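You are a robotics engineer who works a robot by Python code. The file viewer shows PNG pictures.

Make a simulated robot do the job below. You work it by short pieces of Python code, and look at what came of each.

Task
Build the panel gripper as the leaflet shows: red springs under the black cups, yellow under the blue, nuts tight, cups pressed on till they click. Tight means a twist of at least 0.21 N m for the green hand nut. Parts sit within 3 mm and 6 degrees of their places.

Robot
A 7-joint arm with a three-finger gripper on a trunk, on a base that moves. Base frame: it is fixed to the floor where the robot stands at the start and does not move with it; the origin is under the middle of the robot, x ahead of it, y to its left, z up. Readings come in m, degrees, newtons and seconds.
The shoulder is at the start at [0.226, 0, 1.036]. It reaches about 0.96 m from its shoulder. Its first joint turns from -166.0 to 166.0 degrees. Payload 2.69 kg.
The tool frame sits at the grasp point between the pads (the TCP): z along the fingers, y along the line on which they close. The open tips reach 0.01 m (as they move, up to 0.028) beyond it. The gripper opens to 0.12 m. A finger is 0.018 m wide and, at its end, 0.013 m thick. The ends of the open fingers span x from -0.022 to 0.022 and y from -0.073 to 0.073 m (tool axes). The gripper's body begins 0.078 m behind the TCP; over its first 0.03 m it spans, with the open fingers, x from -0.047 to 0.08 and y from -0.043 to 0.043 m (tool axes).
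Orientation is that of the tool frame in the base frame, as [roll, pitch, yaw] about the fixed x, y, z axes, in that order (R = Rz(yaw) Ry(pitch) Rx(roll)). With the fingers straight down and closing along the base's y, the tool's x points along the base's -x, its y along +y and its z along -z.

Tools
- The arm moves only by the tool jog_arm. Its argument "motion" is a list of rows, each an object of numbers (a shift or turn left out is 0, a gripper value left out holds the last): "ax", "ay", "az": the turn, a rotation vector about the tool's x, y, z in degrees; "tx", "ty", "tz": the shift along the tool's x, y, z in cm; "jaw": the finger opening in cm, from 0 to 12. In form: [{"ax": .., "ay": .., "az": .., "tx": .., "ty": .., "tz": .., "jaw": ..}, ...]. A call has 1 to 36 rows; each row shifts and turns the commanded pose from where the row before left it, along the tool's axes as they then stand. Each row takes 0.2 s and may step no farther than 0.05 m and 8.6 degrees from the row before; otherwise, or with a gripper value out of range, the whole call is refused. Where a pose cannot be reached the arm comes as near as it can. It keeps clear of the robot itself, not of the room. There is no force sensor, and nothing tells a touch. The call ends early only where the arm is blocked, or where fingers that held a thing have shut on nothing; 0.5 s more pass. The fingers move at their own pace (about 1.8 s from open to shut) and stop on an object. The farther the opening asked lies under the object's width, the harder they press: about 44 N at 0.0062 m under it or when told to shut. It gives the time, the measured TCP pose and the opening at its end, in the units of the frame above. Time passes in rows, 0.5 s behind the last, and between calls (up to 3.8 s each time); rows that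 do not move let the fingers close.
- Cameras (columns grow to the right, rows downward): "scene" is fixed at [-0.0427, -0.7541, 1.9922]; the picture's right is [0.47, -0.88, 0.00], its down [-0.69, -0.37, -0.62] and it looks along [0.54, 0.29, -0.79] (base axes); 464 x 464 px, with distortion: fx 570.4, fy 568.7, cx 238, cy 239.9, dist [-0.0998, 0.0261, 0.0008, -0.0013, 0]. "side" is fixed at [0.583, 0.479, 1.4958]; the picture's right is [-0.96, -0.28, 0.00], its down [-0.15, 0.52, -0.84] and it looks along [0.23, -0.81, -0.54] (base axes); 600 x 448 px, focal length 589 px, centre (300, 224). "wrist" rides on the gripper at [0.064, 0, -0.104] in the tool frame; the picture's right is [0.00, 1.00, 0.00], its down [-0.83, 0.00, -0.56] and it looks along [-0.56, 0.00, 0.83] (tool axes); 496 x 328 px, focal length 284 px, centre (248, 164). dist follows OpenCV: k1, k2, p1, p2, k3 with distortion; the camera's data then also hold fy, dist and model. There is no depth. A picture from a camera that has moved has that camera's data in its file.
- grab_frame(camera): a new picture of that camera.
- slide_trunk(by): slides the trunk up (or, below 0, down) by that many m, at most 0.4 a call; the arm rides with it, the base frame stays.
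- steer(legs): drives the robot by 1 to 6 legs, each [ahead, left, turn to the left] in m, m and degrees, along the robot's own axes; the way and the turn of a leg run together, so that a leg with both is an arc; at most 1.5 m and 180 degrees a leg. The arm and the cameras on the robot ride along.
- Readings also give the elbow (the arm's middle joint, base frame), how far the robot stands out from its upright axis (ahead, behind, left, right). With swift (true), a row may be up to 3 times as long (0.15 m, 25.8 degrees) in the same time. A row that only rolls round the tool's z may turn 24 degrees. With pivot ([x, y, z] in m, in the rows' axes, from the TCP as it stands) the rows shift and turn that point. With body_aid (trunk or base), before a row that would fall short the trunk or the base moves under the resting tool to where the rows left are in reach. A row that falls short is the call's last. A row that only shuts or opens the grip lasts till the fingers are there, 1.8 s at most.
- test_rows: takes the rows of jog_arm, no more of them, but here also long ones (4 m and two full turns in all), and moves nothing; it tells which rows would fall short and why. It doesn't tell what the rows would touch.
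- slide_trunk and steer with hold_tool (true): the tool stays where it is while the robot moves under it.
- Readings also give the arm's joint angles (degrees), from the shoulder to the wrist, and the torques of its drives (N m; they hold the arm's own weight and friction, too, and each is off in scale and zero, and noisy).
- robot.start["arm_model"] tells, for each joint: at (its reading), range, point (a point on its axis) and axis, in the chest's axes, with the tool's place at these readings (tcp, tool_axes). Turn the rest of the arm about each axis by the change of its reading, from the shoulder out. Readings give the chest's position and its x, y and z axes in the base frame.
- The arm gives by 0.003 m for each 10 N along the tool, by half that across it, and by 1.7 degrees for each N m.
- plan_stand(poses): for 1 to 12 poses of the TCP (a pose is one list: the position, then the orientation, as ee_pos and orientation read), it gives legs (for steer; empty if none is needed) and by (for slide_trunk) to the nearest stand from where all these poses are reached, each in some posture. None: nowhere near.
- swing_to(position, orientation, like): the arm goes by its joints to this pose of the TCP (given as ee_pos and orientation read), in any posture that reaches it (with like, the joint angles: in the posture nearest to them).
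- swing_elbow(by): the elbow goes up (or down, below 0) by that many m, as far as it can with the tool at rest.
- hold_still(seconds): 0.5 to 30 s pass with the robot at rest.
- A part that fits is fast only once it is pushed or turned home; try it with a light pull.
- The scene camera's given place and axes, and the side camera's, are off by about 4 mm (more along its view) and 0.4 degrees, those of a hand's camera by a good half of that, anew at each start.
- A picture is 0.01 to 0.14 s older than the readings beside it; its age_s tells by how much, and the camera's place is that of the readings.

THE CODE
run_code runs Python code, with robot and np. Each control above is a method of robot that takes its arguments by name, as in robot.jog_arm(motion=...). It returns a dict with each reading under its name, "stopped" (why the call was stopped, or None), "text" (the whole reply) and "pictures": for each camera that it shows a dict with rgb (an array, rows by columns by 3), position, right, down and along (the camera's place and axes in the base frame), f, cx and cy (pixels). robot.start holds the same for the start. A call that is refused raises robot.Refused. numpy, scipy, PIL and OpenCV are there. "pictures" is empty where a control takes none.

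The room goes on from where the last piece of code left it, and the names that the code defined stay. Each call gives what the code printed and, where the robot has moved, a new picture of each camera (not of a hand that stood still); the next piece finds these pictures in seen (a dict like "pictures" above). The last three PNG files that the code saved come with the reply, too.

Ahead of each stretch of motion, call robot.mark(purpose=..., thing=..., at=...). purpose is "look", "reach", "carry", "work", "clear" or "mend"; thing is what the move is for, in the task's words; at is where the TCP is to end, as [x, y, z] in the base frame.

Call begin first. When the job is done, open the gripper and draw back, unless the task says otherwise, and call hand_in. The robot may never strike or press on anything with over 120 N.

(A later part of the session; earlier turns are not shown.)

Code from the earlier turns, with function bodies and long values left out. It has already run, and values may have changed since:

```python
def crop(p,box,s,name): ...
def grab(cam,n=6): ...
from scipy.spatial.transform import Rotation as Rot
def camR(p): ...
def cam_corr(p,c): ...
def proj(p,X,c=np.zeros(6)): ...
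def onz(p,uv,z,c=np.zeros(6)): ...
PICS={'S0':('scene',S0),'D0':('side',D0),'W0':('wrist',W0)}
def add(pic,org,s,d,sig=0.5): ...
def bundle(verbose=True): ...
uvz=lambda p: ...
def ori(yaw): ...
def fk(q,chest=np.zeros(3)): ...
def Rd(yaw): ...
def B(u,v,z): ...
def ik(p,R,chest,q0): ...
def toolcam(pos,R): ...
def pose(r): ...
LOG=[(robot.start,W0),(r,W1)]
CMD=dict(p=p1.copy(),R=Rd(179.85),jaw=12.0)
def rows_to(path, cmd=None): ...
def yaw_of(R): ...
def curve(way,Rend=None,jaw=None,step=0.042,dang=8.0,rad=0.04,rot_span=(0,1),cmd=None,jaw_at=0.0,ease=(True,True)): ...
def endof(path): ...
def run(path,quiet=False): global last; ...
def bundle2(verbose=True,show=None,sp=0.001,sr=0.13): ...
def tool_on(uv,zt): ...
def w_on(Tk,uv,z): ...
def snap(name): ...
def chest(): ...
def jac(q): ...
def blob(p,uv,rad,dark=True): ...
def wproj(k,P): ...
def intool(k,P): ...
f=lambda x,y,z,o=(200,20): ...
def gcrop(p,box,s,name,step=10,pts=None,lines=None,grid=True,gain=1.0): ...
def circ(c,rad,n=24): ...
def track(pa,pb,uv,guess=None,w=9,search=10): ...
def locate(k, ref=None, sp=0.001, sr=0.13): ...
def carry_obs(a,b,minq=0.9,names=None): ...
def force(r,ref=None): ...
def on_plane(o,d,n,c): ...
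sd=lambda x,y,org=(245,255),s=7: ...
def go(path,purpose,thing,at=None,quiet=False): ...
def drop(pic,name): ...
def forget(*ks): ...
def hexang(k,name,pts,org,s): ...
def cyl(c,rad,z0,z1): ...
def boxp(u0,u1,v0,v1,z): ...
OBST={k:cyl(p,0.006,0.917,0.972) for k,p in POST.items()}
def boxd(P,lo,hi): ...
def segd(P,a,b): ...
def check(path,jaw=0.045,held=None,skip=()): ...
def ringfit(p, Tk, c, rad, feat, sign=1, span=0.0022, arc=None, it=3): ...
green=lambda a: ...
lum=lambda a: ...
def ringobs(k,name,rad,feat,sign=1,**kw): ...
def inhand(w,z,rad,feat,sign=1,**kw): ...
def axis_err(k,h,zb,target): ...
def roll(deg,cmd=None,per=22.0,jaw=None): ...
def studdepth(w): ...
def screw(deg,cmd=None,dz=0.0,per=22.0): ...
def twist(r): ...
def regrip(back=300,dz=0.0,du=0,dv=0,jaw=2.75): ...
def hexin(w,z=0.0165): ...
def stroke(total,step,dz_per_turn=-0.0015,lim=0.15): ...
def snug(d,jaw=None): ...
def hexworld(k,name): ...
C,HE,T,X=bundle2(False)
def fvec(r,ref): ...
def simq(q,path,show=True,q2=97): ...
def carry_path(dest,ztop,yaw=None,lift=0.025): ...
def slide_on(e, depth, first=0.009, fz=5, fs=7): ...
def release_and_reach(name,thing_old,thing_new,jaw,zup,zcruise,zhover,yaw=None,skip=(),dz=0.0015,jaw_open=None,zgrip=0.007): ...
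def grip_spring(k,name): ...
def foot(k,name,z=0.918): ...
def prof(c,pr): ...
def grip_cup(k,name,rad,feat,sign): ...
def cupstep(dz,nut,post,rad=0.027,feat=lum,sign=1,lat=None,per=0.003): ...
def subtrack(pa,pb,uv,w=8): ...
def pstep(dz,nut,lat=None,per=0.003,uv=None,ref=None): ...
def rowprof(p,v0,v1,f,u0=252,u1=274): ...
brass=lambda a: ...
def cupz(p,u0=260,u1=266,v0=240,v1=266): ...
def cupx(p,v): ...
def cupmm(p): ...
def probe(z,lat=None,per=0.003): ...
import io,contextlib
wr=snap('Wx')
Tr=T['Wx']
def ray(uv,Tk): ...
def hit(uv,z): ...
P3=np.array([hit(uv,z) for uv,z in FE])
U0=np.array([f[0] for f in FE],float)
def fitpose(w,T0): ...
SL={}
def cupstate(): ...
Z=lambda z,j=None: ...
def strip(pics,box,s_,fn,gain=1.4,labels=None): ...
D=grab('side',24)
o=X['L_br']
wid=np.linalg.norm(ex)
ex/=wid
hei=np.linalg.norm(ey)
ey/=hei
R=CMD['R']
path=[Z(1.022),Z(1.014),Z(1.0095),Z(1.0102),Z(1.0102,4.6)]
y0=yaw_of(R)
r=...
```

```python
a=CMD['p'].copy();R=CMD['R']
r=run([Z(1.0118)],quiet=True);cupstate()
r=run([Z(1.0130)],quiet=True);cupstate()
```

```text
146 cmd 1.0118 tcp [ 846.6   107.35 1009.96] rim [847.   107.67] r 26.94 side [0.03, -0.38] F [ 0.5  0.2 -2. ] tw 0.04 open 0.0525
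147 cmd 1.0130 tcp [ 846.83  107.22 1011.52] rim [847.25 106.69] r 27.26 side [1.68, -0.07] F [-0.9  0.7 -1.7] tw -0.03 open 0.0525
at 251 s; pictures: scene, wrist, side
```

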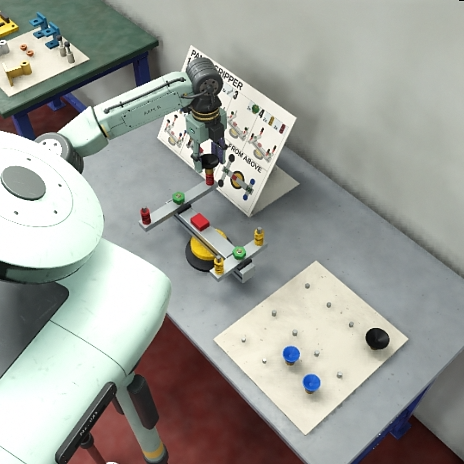

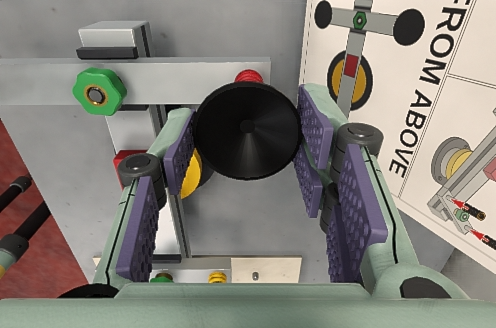

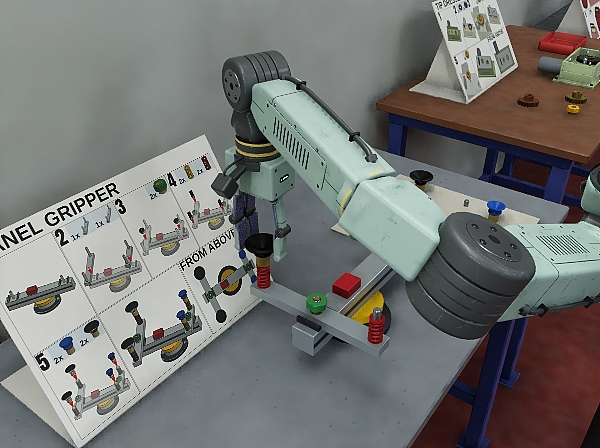

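```python
OBST.pop('k1',None);OBST.pop('n1',None);OBST.pop('n2',None)
ZC=0.0151
c,rr=inhand(grab('wrist',4),ZC,0.027,lum);hs=np.array([c[0]-0.0002,c[1],ZC+0.0368])
dest=X['pAn']-Rd(70)@hs+[0,0,0.004]
path=carry_path(dest,1.056,yaw=70,lift=0.018)
check(path[5:],jaw=0.053,held=(0.011,0.052))
r=go(path,'carry','black cup',at=dest-[0,0,0.018]);REF=r
forget('W55');W55=snap('W55');locate('W55');ringobs('W55','nA',0.008,green);locate('W55');e=axis_err('W55',hs,hs[2],X['pAn'])
D55=grab('side',8);gcrop(D55,(335,255,420,355),8,'a.png',gain=1.4)
gcrop(W55,(0,0,496,328),2.5,'b.png',step=20)
```

```text
in hand [ 0.27  0.51 15.1 ] r 26.84 [247.23 136.56] e 0.11
6 rows; q end [ -84.   97.   55.  123. -117. -114.   63.] elbow [0.346 0.224 1.1  ] | nearest [(('held', 'An'), 4), (('tips', 'An'), 27), (('held', 'barA'), 58), (('knuckle', 'An'), 59), (('held', 'sA'), 64)] | arm (151, 'An')
every row is in reach
stopped None | cmd [ 0.6444 -0.1249  1.0283] 70.0 | read [0.6433, -0.127, 1.0292] [179.8, 0.2, 69.9] open 0.0525
  q [-90.5, 105.9, 59.2, 123.1, -121.2, -105.1, 68.7] tau [0.8, 11.56, -8.02, -4.01, 0.13, -0.08, -0.13]
W55 pose uvz [0.6472 0.1057 1.0285] [179.9    0.23  69.85] minus cmd [-0.2 -2.4  0.2]
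W55 nA [-0.1 -1.8  0. ] r 7.88 [389.3  86.2] e 0.10
W55 pose uvz [0.647  0.1069 1.028 ] [179.92   0.18  69.89] minus cmd [-0.4 -1.2 -0.3]
W55 target - part (u,v,z) mm [ 0.33  1.37 -3.73]
at 253 s; pictures: scene, wrist, side, a.png, b.png
```

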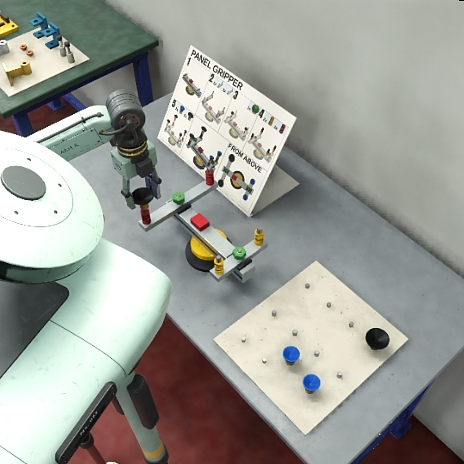

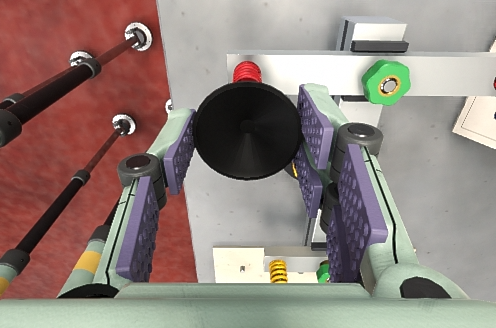

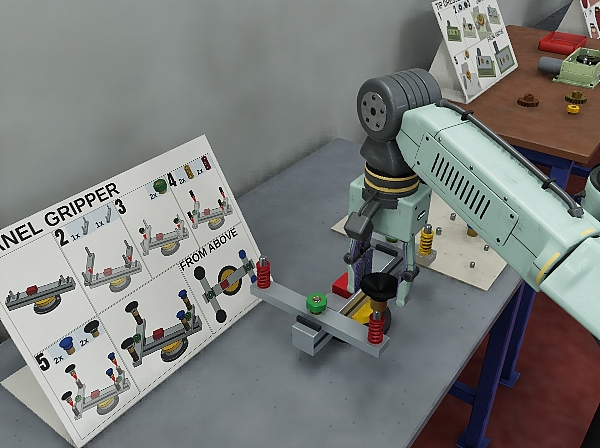

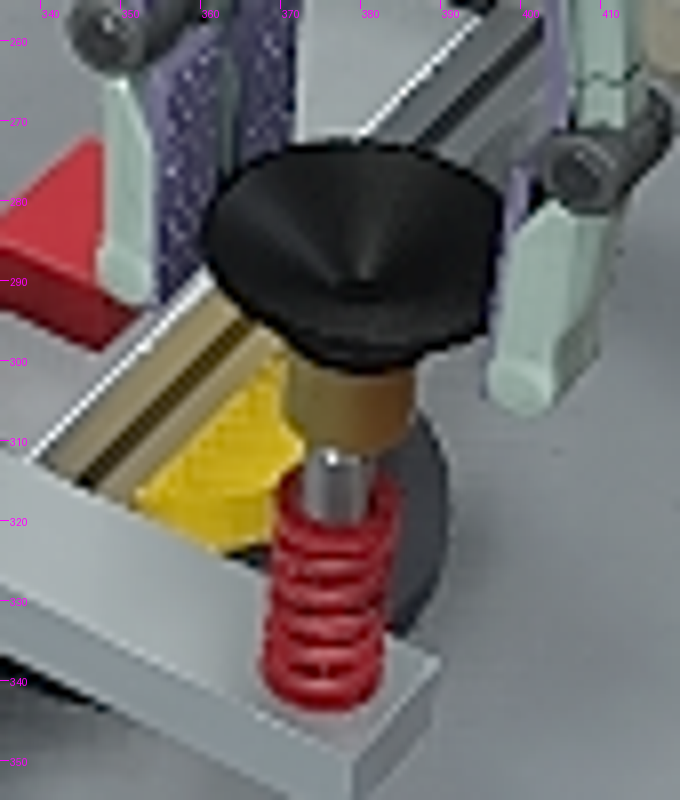

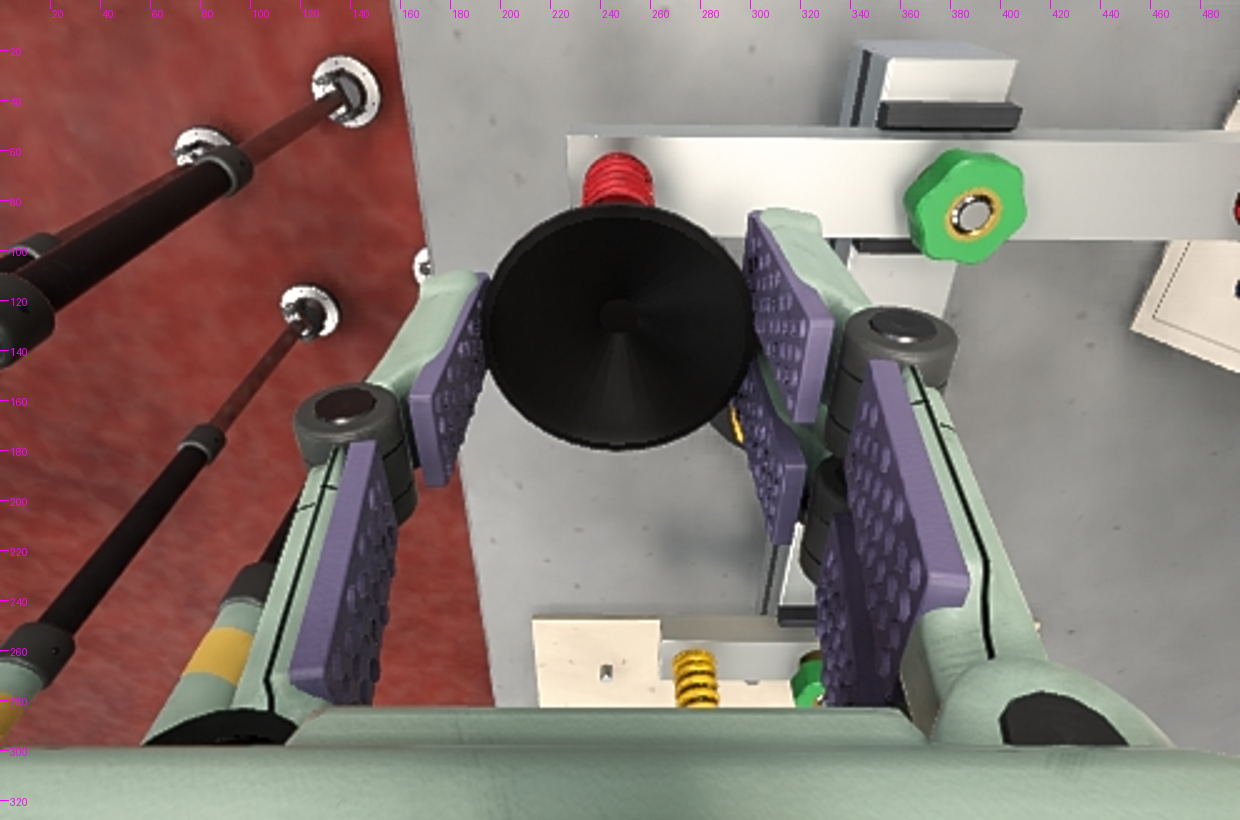

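```python
def setref(name,feats):
    global wr,Tr,P3,U0
    wr=PICS[name][1];Tr=T[name];P3=np.array([hit(uv,z) for uv,z in feats]);U0=np.array([f[0] for f in feats],float)
REF_AF=(wr,Tr,P3,U0)
setref('W55',[((389,86),.939),((400,70),.939),((370,92),.939),((227,54),.918),((352,44),.912),((406,44),.912),((355,23),.902),((406,24),.902),((138,36),.01),((123,125),.01),((453,131),.823),((214,247),.8235),((242,268),.83),((278,264),.922),((247,64),.922),((337,51),.905)])
CUR=dict(post='pAn',rad=0.027,feat=lum,sign=1,sref=D55,suv=np.array([379.,282.]))
def cupstate():
    r,w=LOG[-1];w=grab('wrist',4);d=grab('side',6);SL[len(LOG)-1]=(d,w,CMD['p'].copy())
    Tk,e,n=fitpose(w,pose(r))
    with contextlib.redirect_stdout(io.StringIO()): c,rr=inhand(w,ZC,CUR['rad'],CUR['feat'],CUR['sign'])
    F=fvec(r,REF);m=None
    if CUR.get('sref') is not None: m=(track(CUR['sref'],d,CUR['suv'],CUR['suv']+[0,5],w=13,search=9)[0]-CUR['suv']).round(2)
    print(len(LOG)-1,'cmd %.1f'%(CMD['p'][2]*1000),'tcp',(uvz(Tk[0])*1000).round(2),'cmd-tcp %.2f'%((CMD['p'][2]-Tk[0][2])*1000),'in hand',(c[:2]*1000).round(2),'r %.2f'%(rr*1000),'side',m,'F',uvz(F).round(1),'tw %.2f'%twist(r),'open',r['opening'],'e %.2f/%d'%(e,n))
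    return F,Tk[0]
cupstate()
a=CMD['p']+B(0.0,0.0011,0)-B(0,0,0);R=CMD['R']
r=go([Z(z) for z in (1.0265,1.023,1.019,1.015,1.0125)],'work','black cup: press it on',at=np.r_[a[:2],1.010],quiet=True);F,P=cupstate()
for z in (1.0108,1.0090):
    if F[2]>5: break
    r=run([Z(z)],quiet=True);F,P=cupstate()
```

```text
148 cmd 1028.3 tcp [ 647.    106.96 1028.  ] cmd-tcp 0.29 in hand [0.45 0.65] r 26.92 side [0. 0.] F [ 0.  0. -0.] tw -0.02 open 0.0525 e 0.00/16
149 cmd 1012.5 tcp [ 647.19  107.74 1012.23] cmd-tcp 0.27 in hand [0.45 0.68] r 26.95 side [-1.67  8.83] F [ 0.4  0.1 -0. ] tw -0.08 open 0.0525 e 0.12/14
150 cmd 1010.8 tcp [ 647.14  107.99 1011.04] cmd-tcp -0.24 in hand [0.41 0.67] r 26.92 side [-1.83  9.33] F [-0.   0.1  4. ] tw -0.04 open 0.0525 e 0.08/14
151 cmd 1009.0 tcp [ 647.49  107.9  1009.94] cmd-tcp -0.94 in hand [0.45 0.64] r 26.91 side [-2.17 10.33] F [1.5 0.7 2. ] tw -0.04 open 0.0525 e 0.12/14
at 255 s; pictures: scene, wrist, side
```

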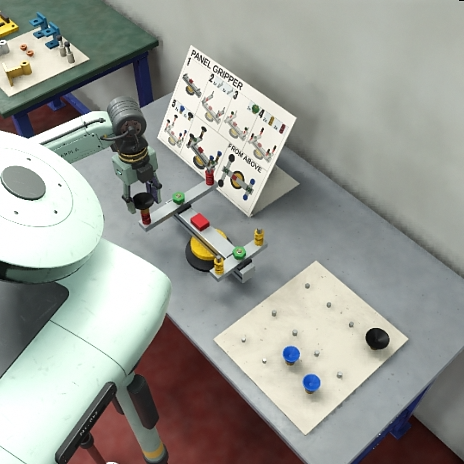

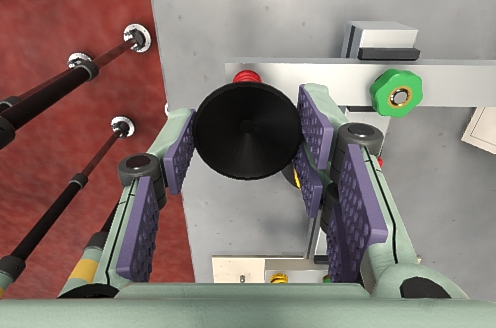

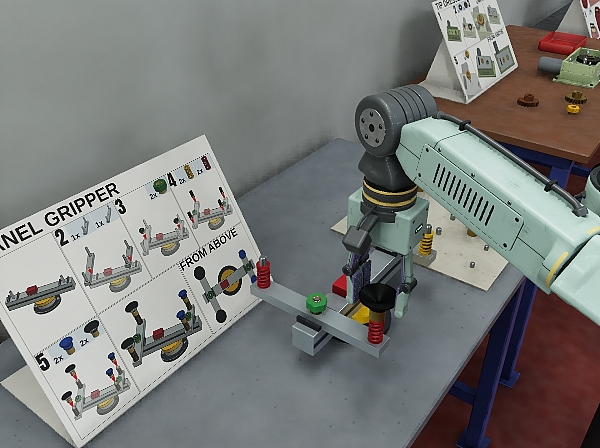

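```python
r=run([Z(1.0075),Z(1.006)],quiet=True);F,P=cupstate()
robot.mark(purpose='work',thing='black cup: light pull to check the click',at=[float(a[0]),float(a[1]),1.013])
for zs in ((1.009,1.0110),(1.0120,),(1.0130,)):
    r=run([Z(z) for z in zs],quiet=True);F,P2=cupstate()
    if P2[2]>P[2]+0.001: break
```

```text
152 cmd 1006.0 tcp [ 647.71  107.88 1009.89] cmd-tcp -3.89 in hand [0.41 0.61] r 26.89 side [-2.33 10.33] F [ 0.1  0.5 11.8] tw -0.08 open 0.0525 e 0.09/13
153 cmd 1011.0 tcp [ 647.66  108.12 1009.81] cmd-tcp 1.19 in hand [0.43 0.62] r 26.90 side [-2.33 10.33] F [-1.2 -1.8 -2.4] tw 0.07 open 0.0525 e 0.17/14
154 cmd 1012.0 tcp [ 647.7   108.   1010.01] cmd-tcp 1.99 in hand [0.43 0.61] r 26.90 side [-2.33 10.33] F [-1.9 -1.7 -0.9] tw 0.01 open 0.0525 e 0.14/13
155 cmd 1013.0 tcp [ 647.7   108.07 1009.78] cmd-tcp 3.22 in hand [0.45 0.61] r 26.91 side [-2.33 10.33] F [  0.3  -0.5 -10. ] tw 0.01 open 0.0525 e 0.08/13
at 258 s; pictures: scene, wrist, side
```

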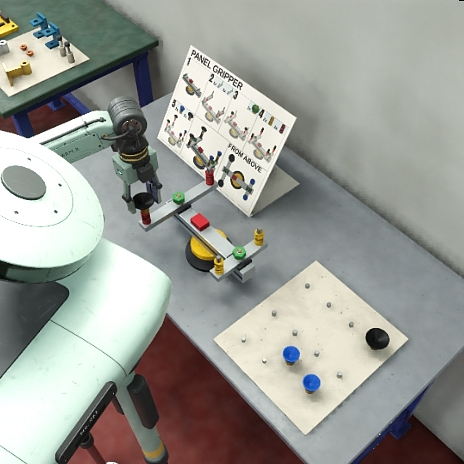

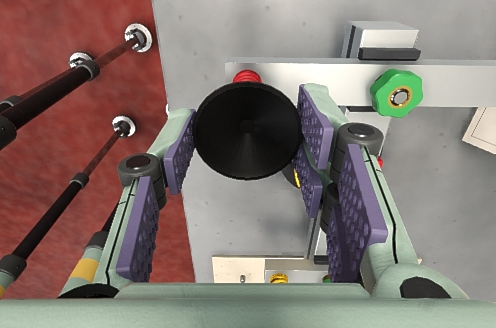

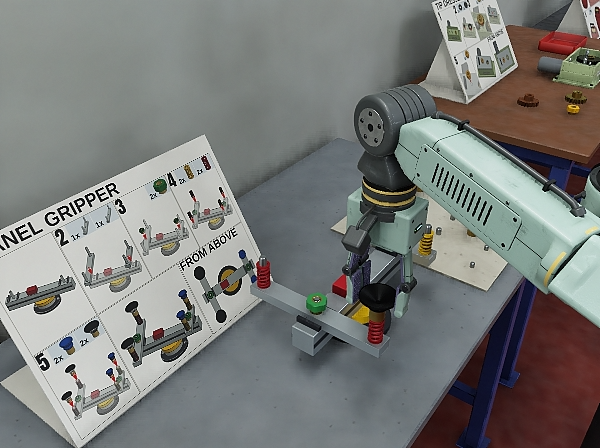

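```python
X['cAn']=np.r_[X['pAn'][:2],0.9947]
OBST['cAn']=cyl(X['cAn'],0.027,0.98,0.995)
p1,p2=release_and_reach('k2','','',6.8,1.040,1.058,0.90,skip=['cAn','An'],dz=-0.0028)
p1=[(p1[0][0],p1[0][1],None)]+p1
print([ (uvz(p[0])*1000).round(0).tolist() for p in p1+p2])
```

```text
23 rows; q end [ 14.  97.  83.  87. -97. -97.   8.] elbow [ 0.767 -0.119  1.085] | nearest [(('arm', 'Bf'), 33), (('arm', 'Bn'), 39), (('tips', 'Bn'), 53), (('tips', 'Bf'), 55), (('arm', 'sB'), 60)] | arm (33, 'Bf')
every row is in reach
[[647.0, 109.0, 1010.0], [647.0, 109.0, 1010.0], [647.0, 109.0, 1026.0], [647.0, 109.0, 1040.0], [652.0, 98.0, 1051.0], [662.0, 68.0, 1056.0], [676.0, 30.0, 1057.0], [690.0, -9.0, 1056.0], [704.0, -47.0, 1056.0], [718.0, -85.0, 1055.0], [731.0, -123.0, 1054.0], [745.0, -161.0, 1053.0], [759.0, -199.0, 1053.0], [773.0, -237.0, 1052.0], [787.0, -275.0, 1051.0], [801.0, -314.0, 1051.0], [814.0, -352.0, 1050.0], [828.0, -390.0, 1049.0], [842.0, -428.0, 1045.0], [852.0, -457.0, 1020.0], [856.0, -466.0, 981.0], [856.0, -466.0, 941.0], [856.0, -466.0, 914.0], [856.0, -466.0, 900.0]]
at 258 s; pictures: scene, wrist, side
```

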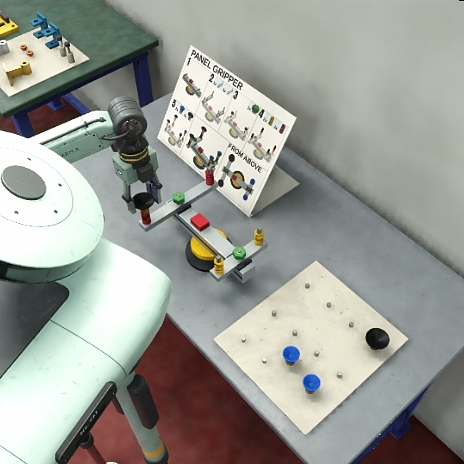

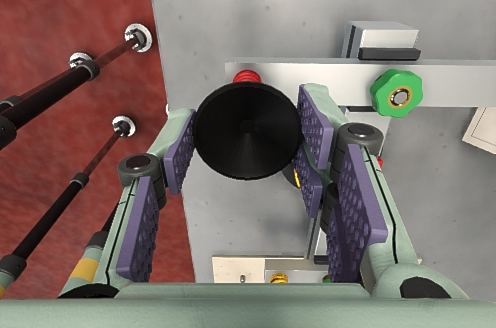

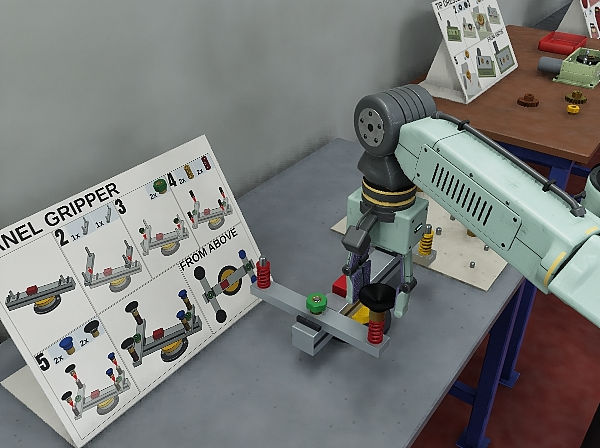

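```python
p1=[p1[0]]+p1
r=go(p1,'clear','black cup',quiet=True);Dn=grab('side',8);wn=grab('wrist',4)
print('cup after release',track(D55,Dn,np.array([379.,300.]),np.array([377.,310.]),w=8,search=4),track(D55,SL[155][0],np.array([379.,300.]),np.array([377.,310.]),w=8,search=4))
r=go(p2,'reach','second black cup')
forget('W56');W56=snap('W56');locate('W56')
c,rr,uv,e=ringfit(W56,T['W56'],X['k2'],0.027,lum,span=0.004);print(((c-X['k2'])*1000).round(1),rr,e)
gcrop(W56,(150,40,350,200),5,'b.png',gain=1.6,pts=wproj('W56',circ(c,rr)))
```

```text
cup after release (array([377.6667, 310.6667]), 0.9568352103233337) (array([377.6667, 310.6667]), 0.960155725479126)
stopped None | cmd [ 0.639  -0.7354  0.9   ] 70.0 | read [0.6384, -0.7343, 0.8992] [179.9, -0.2, 69.8] open 0.0679
  q [12.8, 105.6, 91.7, 87.6, -105.5, -89.2, 9.9] tau [0.68, 18.28, -9.81, -2.33, 0.14, -0.15, -0.14]
W56 pose uvz [ 0.8546 -0.4652  0.8991] [179.91  -0.19  69.82] minus cmd [-1.1  0.7 -0.9]
[-0.6  0.4  0. ] 0.02688807374756962 0.1360055609241056
at 264 s; pictures: scene, wrist, side, b.png
```

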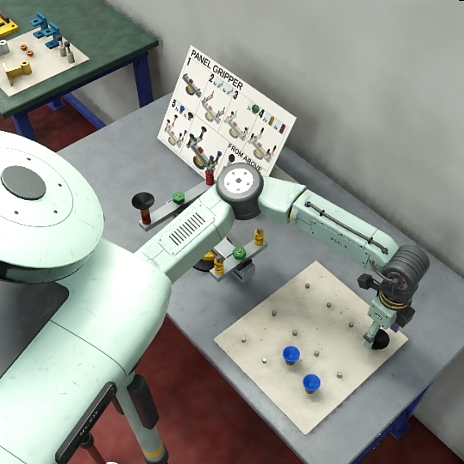

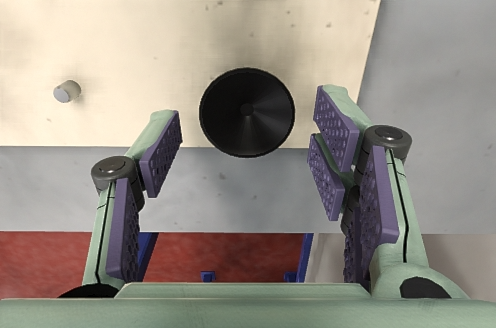

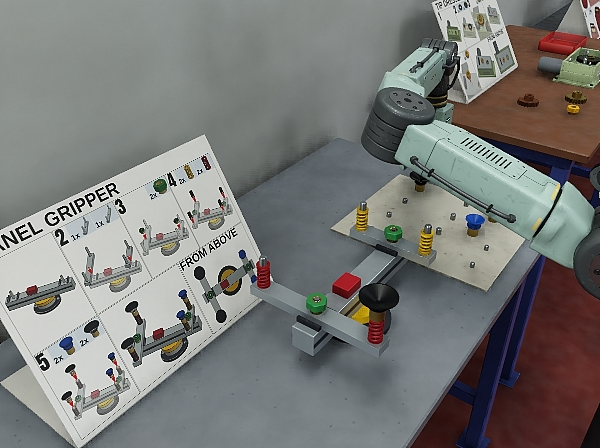

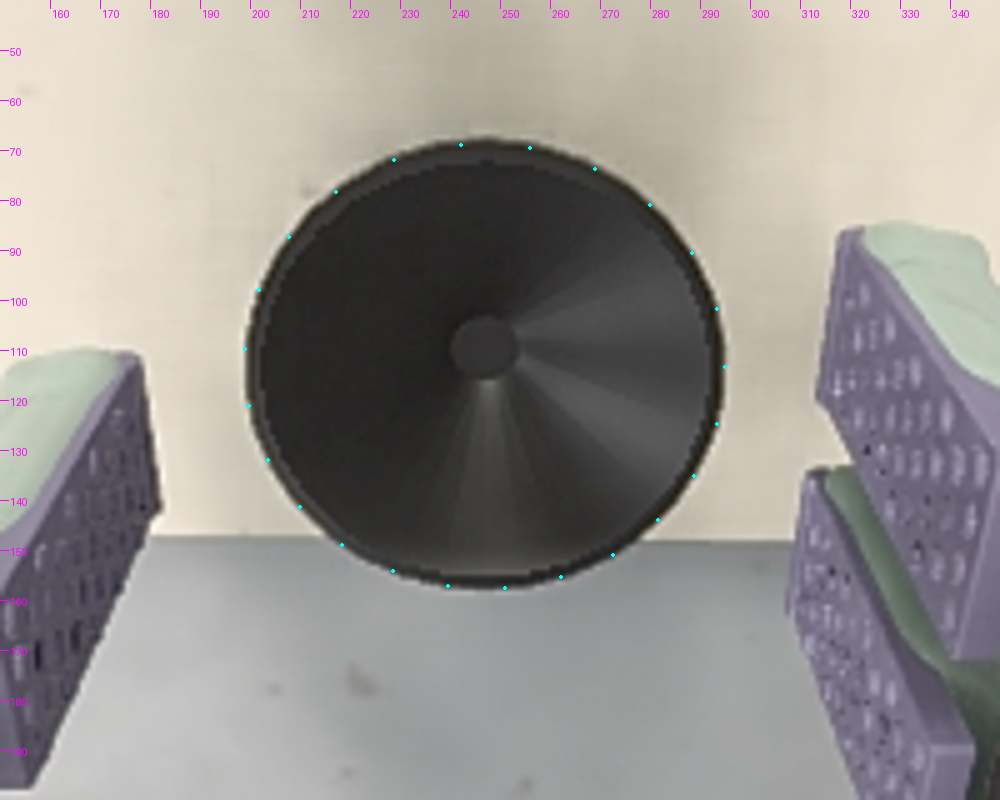

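```python
X['k2']=c.copy();ZC=0.015
robot.mark(purpose='reach',thing='second black cup',at=[float(c[0]),float(c[1]),0.875])
hc,off=grip_cup('W56','k2',0.027,lum,1)
hs=np.array([hc[0]-0.0002,hc[1],0.0518])
dest=X['pAf']-CMD['R']@hs+[0,0,0.004]
path=carry_path(dest,1.058)
OBST.pop('k2');check(path,jaw=0.053,held=(0.011,0.052))
```

```text
stopped None | cmd [ 0.6389 -0.736   0.8759] 70.0 | read [0.64, -0.7354, 0.8754] [179.9, -0.2, 69.9] open 0.0525
  q [12.9, 103.5, 92.9, 88.2, -103.4, -87.8, 9.5] tau [0.87, 18.54, -9.68, -2.16, 0.14, -0.24, -0.11]
side force on tool (u,v) [-0.2  0. ] twist -0.01
in hand [ 0.15  0.37 15.  ] r 27.02 [246.95 136.88] e 0.16
24 rows; q end [ -53.   97.   63.   93.  -99. -117.   66.] elbow [0.541 0.204 1.096] | nearest [(('held', 'Af'), 4), (('arm', 'cAn'), 19), (('tips', 'Af'), 27), (('arm', 'Bf'), 31), (('arm', 'Bn'), 38)] | arm (19, 'cAn')
every row is in reach
at 266 s; pictures: scene, wrist, side, b.png
```

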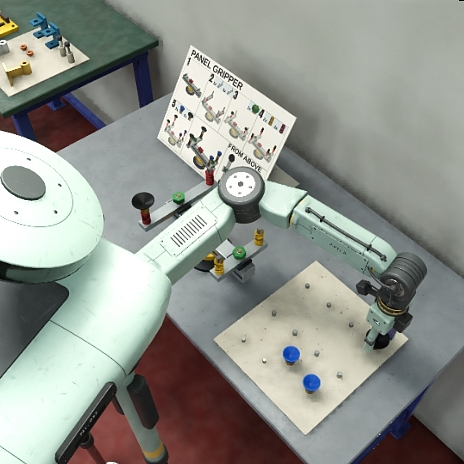

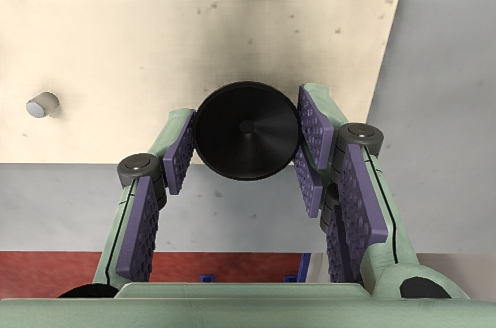

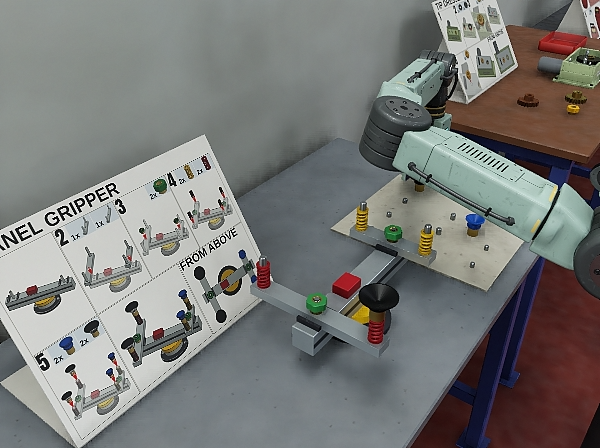

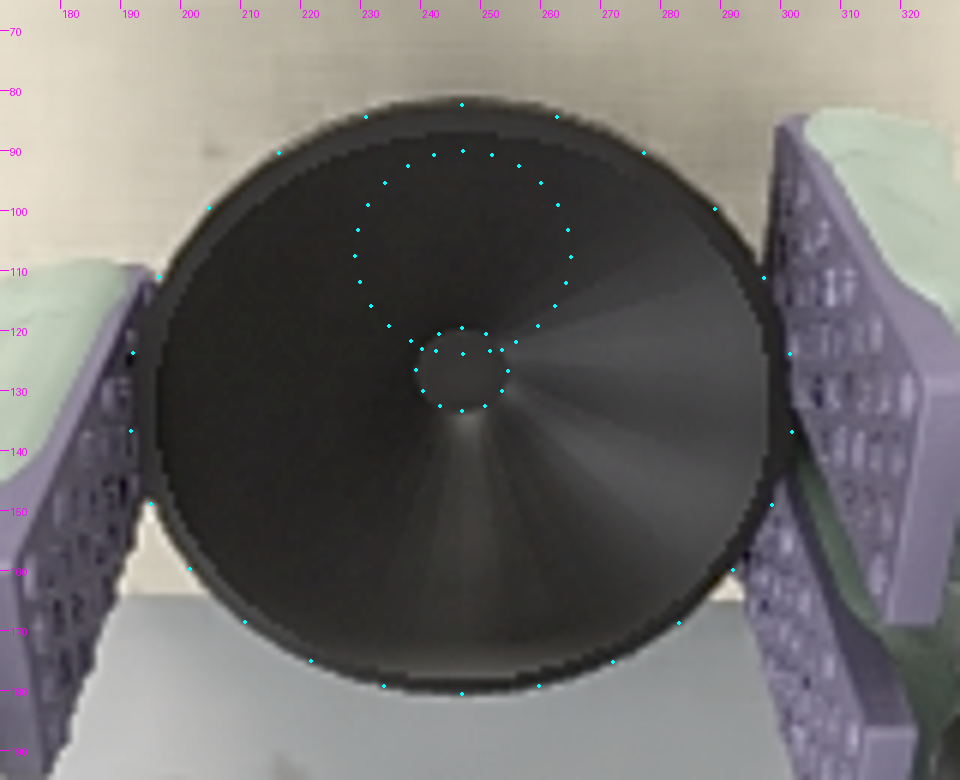

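```python
print(last['elbow'])
r=go(path,'carry','second black cup',at=dest-[0,0,0.018]);REF=r
wr,Tr,P3,U0=REF_AF
D57=grab('side',8);CUR.update(post='pAf',sref=D57,suv=np.array([260.,238.]))
F,P=cupstate()
forget('W57');W57=snap('W57');locate('W57');ringobs('W57','nA',0.008,green);locate('W57');e=axis_err('W57',hs,hs[2],X['pAf'])
gcrop(D57,(220,205,305,300),8,'a.png',gain=1.4)
```

```text
[0.6745, -0.3735, 1.1188]
stopped None | cmd [ 0.8318 -0.1948  1.0282] 70.0 | read [0.8319, -0.1949, 1.0278] [179.8, -0.2, 69.9] open 0.0525
  q [-57.1, 106.9, 71.9, 93.0, -108.4, -106.3, 68.8] tau [0.81, 16.21, -9.56, -2.27, 0.16, -0.08, -0.13]
159 cmd 1028.2 tcp [ 847.58  107.67 1027.58] cmd-tcp 0.62 in hand [0.21 0.26] r 27.02 side [0. 0.] F [ 0.  0. -0.] tw -0.02 open 0.0525 e 0.14/21
W57 pose uvz [0.8473 0.1066 1.0277] [179.82  -0.19  69.88] minus cmd [-0.1 -1.5 -0.5]
W57 nA [-0.6 -1.1  0. ] r 7.73 [104.2  86.2] e 0.05
W57 pose uvz [0.8473 0.1076 1.0274] [179.82  -0.23  69.86] minus cmd [-0.2 -0.6 -0.8]
W57 target - part (u,v,z) mm [ 0.    0.36 -3.23]
at 271 s; pictures: scene, wrist, side, a.png
```

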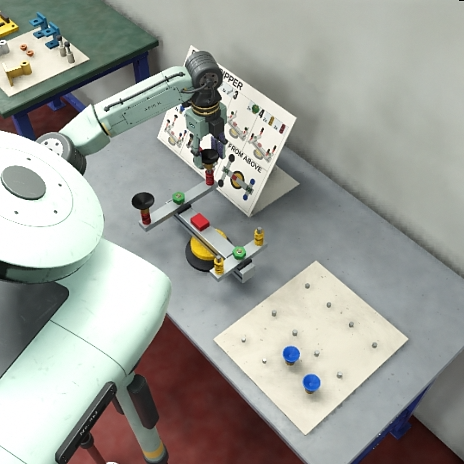

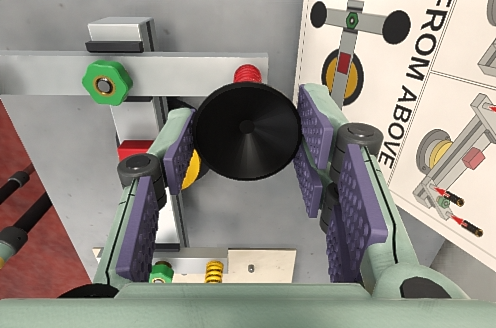

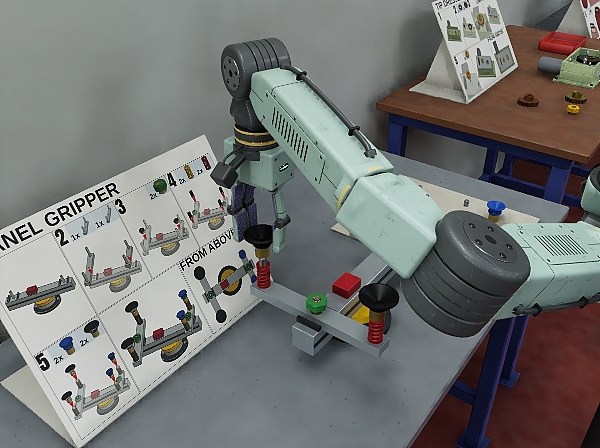

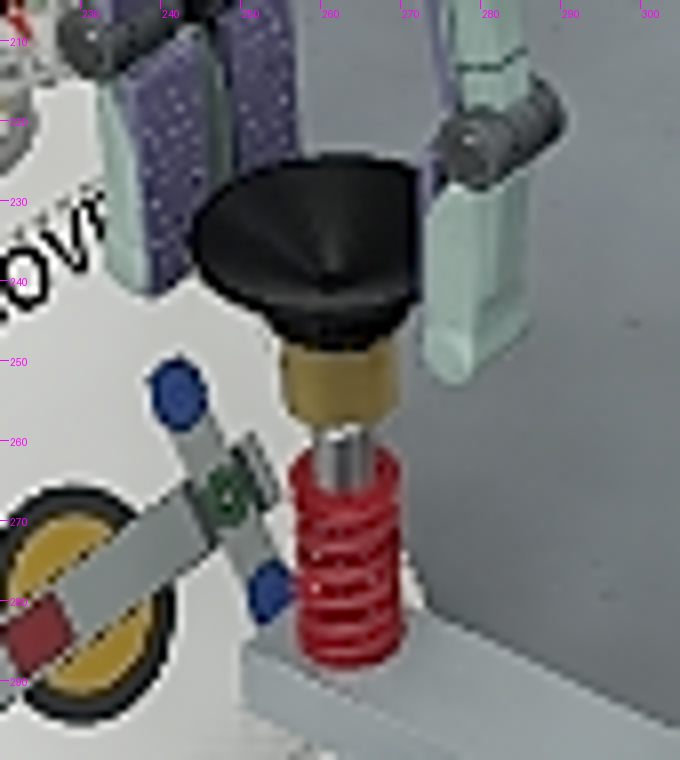

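```python
a=CMD['p']+B(-0.0001,0.0003,0)-B(0,0,0);R=CMD['R']
r=go([Z(z) for z in (1.0265,1.023,1.019,1.015,1.0125,1.0112,1.0103)],'work','second black cup: press it on',at=np.r_[a[:2],1.0095],quiet=True);F,P=cupstate()
r=run([Z(1.0093),Z(1.0083)],quiet=True);F,P=cupstate()
r=run([Z(1.0068),Z(1.0053)],quiet=True);F,P=cupstate()
```

```text
160 cmd 1010.3 tcp [ 847.54  108.07 1010.47] cmd-tcp -0.17 in hand [0.15 0.21] r 27.09 side [0.33 9.5 ] F [0.5 0.  1.8] tw -0.05 open 0.0525 e 0.01/21
161 cmd 1008.3 tcp [ 847.3   107.52 1009.26] cmd-tcp -0.96 in hand [0.13 0.23] r 27.07 side [0.5  9.83] F [-1.4 -1.4  5. ] tw -0.03 open 0.0525 e 0.02/21
162 cmd 1005.3 tcp [ 847.16  107.5  1009.22] cmd-tcp -3.92 in hand [0.11 0.26] r 27.05 side [ 0.67 10.  ] F [ 1.  -2.5 11.8] tw -0.01 open 0.0525 e 0.03/21
at 274 s; pictures: scene, wrist, side
```

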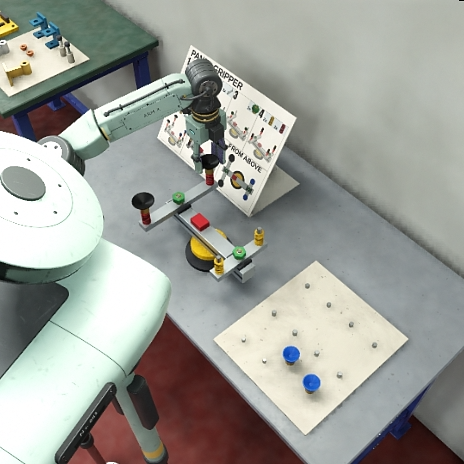

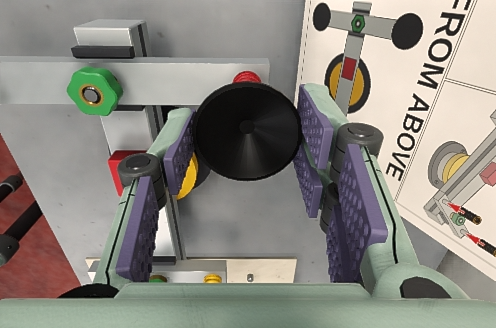

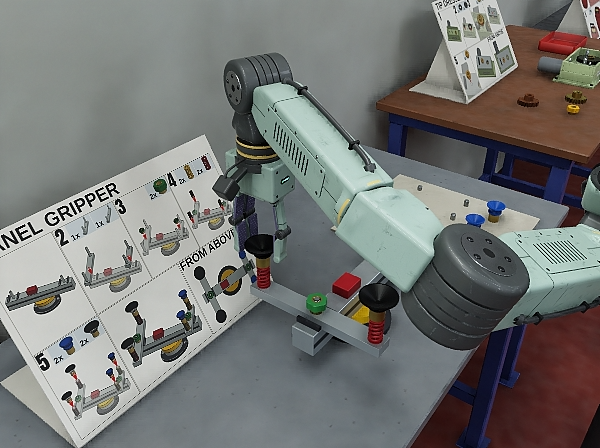

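```python
a=a+B(0,-0.0004,0)-B(0,0,0)
r=go([Z(z) for z in (1.008,1.0105,1.0117,1.0126)],'work','second black cup: light pull to check the click',quiet=True);F,P2=cupstate()
```

```text
163 cmd 1012.6 tcp [ 847.14  107.54 1009.23] cmd-tcp 3.37 in hand [0.15 0.26] r 27.05 side [ 0.67 10.  ] F [-1.  -2.2 -6.5] tw 0.10 open 0.0525 e 0.02/21
at 275 s; pictures: scene, wrist, side
```

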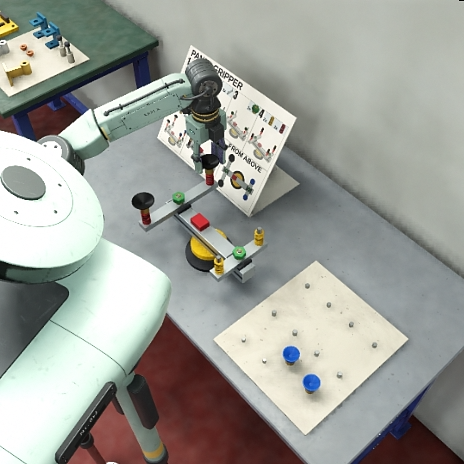

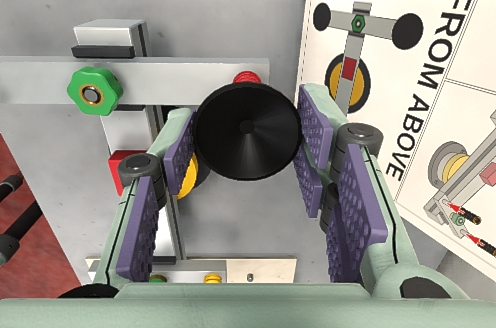

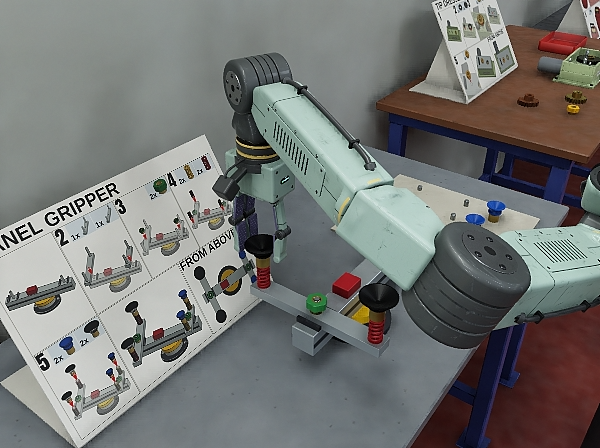

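```python
X['cAf']=np.r_[X['pAf'][:2],0.9947];OBST['cAf']=cyl(X['cAf'],0.027,0.98,0.995)
p1,p2=release_and_reach('b2','','',5.2,1.040,1.062,0.90,skip=['cAf','Af'],dz=-0.0031,jaw_open=6.6)
p1=[(p1[0][0],p1[0][1],None)]*2+p1
print([ (uvz(p[0])*1000).round(0).tolist()+[p[2]] for p in p1+p2])
o=simq(last['joint angles'],p1+p2,False);print([ (uvz(e)*1000).round(0).tolist() for q,e in o][::2], last['elbow'])
```

```text
22 rows; q end [  10.   97.   78.  120. -102.  -97.  -21.] elbow [ 0.765 -0.095  1.087] | nearest [(('arm', 'cAn'), 21), (('tips', 'b1'), 36), (('arm', 'Bf'), 38), (('arm', 'Bn'), 42), (('arm', 'An'), 45)] | arm (21, 'cAn')
every row is in reach
[[847.0, 108.0, 1009.0, None], [847.0, 108.0, 1009.0, None], [847.0, 108.0, 1009.0, 6.6], [847.0, 108.0, 1026.0, None], [847.0, 108.0, 1040.0, None], [844.0, 97.0, 1052.0, None], [834.0, 67.0, 1060.0, None], [821.0, 28.0, 1061.0, None], [809.0, -11.0, 1060.0, None], [796.0, -51.0, 1059.0, None], [784.0, -90.0, 1059.0, 5.2], [771.0, -129.0, 1058.0, 5.2], [758.0, -168.0, 1057.0, 5.2], [746.0, -208.0, 1056.0, 5.2], [733.0, -247.0, 1056.0, 5.2], [720.0, -286.0, 1055.0, 5.2], [708.0, -325.0, 1054.0, 5.2], [695.0, -365.0, 1053.0, 5.2], [682.0, -403.0, 1048.0, 5.2], [673.0, -433.0, 1022.0, 5.2], [670.0, -441.0, 982.0, 5.2], [670.0, -441.0, 941.0, 5.2], [670.0, -441.0, 914.0, 5.2], [670.0, -441.0, 900.0, 5.2]]
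[[427.0, 381.0, 1095.0], [427.0, 381.0, 1095.0], [442.0, 380.0, 1097.0], [455.0, 379.0, 1099.0], [476.0, 376.0, 1100.0], [517.0, 368.0, 1101.0], [577.0, 347.0, 1102.0], [645.0, 305.0, 1102.0], [707.0, 244.0, 1101.0], [752.0, 171.0, 1100.0], [757.0, 160.0, 1094.0], [751.0, 177.0, 1088.0]] [0.5517, 0.0111, 1.1433]
at 275 s; pictures: scene, wrist, side
```

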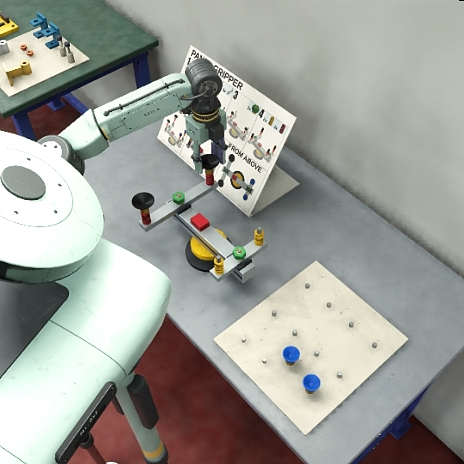

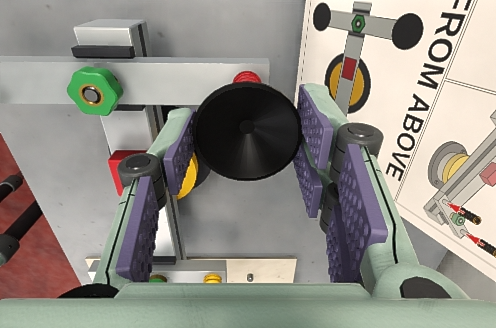

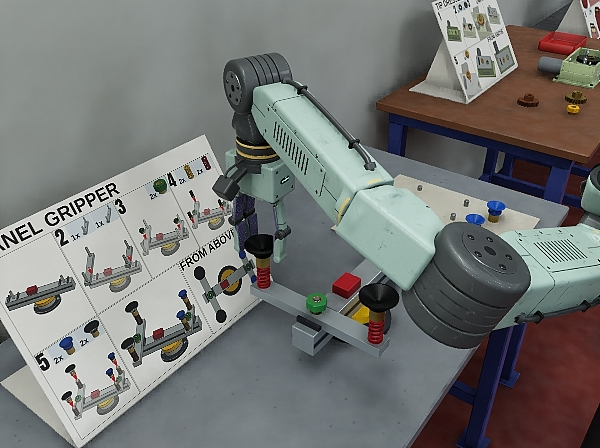

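```python
CU={k:cyl(np.r_[X['p'+k][:2],0.995],0.027 if k[0]=='A' else 0.019,0.98,0.995) for k in ['Af','An','Bf','Bn']}
def armclear(q):
    pts=fk(q,chest())[2]
    return {k:int(1000*min(segd(O,pts[1],pts[3])-.06,segd(O,pts[3],pts[5])-.06,np.linalg.norm(O-pts[3],axis=1).min()-.085)) for k,O in CU.items()}
for i in [65,66,69,72,75,77,78,81,84,90,157,158,163]:
    r=LOG[i][0];print(i,(uvz(np.array(r['ee_pos']))*1000).round(0),'elbow',(uvz(np.array(r['elbow']))*1000).round(0),r['joint angles'],armclear(r['joint angles']))
```

```text
65 [ 698. -252.  907.] elbow [ 660.  106. 1142.] [-28.2, 105.9, 75.8, 136.6, -111.1, -88.0, -0.4] {'Af': 132, 'An': 63, 'Bf': 121, 'Bn': 87}
66 [ 697. -253.  871.] elbow [ 667.  104. 1123.] [-27.5, 103.5, 81.4, 138.4, -105.4, -85.6, -1.5] {'Af': 115, 'An': 45, 'Bf': 96, 'Bn': 57}
69 [ 685. -123.  966.] elbow [ 532.  200. 1127.] [-53.8, 102.6, 61.7, 138.5, -119.7, -98.2, 19.8] {'Af': 219, 'An': 96, 'Bf': 170, 'Bn': 137}
72 [ 880. -257.  870.] elbow [ 707.   56. 1117.] [-17.5, 102.9, 89.6, 105.2, -102.5, -87.1, 22.5] {'Af': 86, 'An': 46, 'Bf': 54, 'Bn': 86}
75 [ 809. -121.  965.] elbow [ 595.  164. 1137.] [-42.7, 105.0, 72.8, 117.7, -111.4, -97.7, 31.2] {'Af': 164, 'An': 68, 'Bf': 139, 'Bn': 146}
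77 [ 646. -296.  903.] elbow [ 698.   61. 1145.] [-18.6, 106.3, 74.9, 140.7, -111.9, -86.7, -13.7] {'Af': 114, 'An': 71, 'Bf': 128, 'Bn': 86}
78 [ 644. -294.  872.] elbow [ 702.   61. 1130.] [-18.2, 104.3, 80.3, 142.5, -106.4, -84.5, -14.8] {'Af': 100, 'An': 57, 'Bf': 109, 'Bn': 61}
81 [647. 110. 964.] elbow [ 307.  207. 1128.] [-92.1, 102.6, 66.8, 129.0, -114.6, -99.3, 68.3] {'Af': 210, 'An': 136, 'Bf': 275, 'Bn': 201}
84 [ 772. -429.  871.] elbow [ 758.  -67. 1114.] [4.9, 102.7, 88.5, 108.4, -102.5, -87.4, -3.2] {'Af': 124, 'An': 131, 'Bf': 49, 'Bn': 41}
90 [ 854. -322.  876.] elbow [ 730.   16. 1127.] [-9.5, 104.6, 90.1, 105.0, -104.2, -86.3, 14.9] {'Af': 96, 'An': 77, 'Bf': 64, 'Bn': 76}
157 [ 855. -465.  899.] elbow [ 758. -120. 1131.] [12.8, 105.6, 91.7, 87.6, -105.5, -89.2, 9.9] {'Af': 170, 'An': 166, 'Bf': 55, 'Bn': 47}
158 [ 857. -465.  875.] elbow [ 762. -114. 1119.] [12.9, 103.5, 92.9, 88.2, -103.4, -87.8, 9.5] {'Af': 162, 'An': 162, 'Bf': 41, 'Bn': 38}
163 [ 847.  107. 1009.] elbow [ 513.  203. 1143.] [-57.9, 105.5, 73.0, 95.1, -107.2, -104.5, 68.2] {'Af': 172, 'An': 117, 'Bf': 266, 'Bn': 191}
at 275 s; pictures: none, as the robot has not moved
```

```python
r=go(p1,'clear','second black cup',quiet=True);Dn=grab('side',8)
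print('cup after release',[track(D57,d,np.array([262.,250.]),np.array([263.,260.]),w=7,search=4) for d in (Dn,SL[163][0])])
r=go(p2,'reach','blue cup');print(armclear(r['joint angles']))
forget('W58');W58=snap('W58');locate('W58')
X['b2'][2]=0.860;X['b1'][2]=0.860
notblue=lambda a:a[...,0]
c,rr,uv,e=ringfit(W58,T['W58'],X['b2'],0.019,notblue,span=0.004);print(((c-X['b2'])*1000).round(1),rr,e)
gcrop(W58,(150,20,350,180),5,'b.png',gain=1.2,pts=wproj('W58',circ(c,rr)))
```

```text
cup after release [(array([262.8333, 260.    ]), 0.9558427333831787), (array([262.8333, 260.    ]), 0.9629675149917603)]
stopped None | cmd [ 0.4741 -0.6472  0.9   ] 70.0 | read [0.4741, -0.6469, 0.9] [-179.8, -0.1, 69.9] open 0.0518
  q [8.4, 103.8, 82.0, 120.0, -106.1, -89.9, -19.5] tau [0.43, 13.51, -9.08, -2.04, 0.2, -0.12, -0.14]
{'Af': 146, 'An': 149, 'Bf': 52, 'Bn': 45}
W58 pose uvz [ 0.67   -0.441   0.8999] [-179.8    -0.08   69.93] minus cmd [-0.4 -0.3 -0.1]
[-0.7 -0.3  0. ] 0.019183814218395306 0.14058189442792307
at 281 s; pictures: scene, wrist, side, b.png
```

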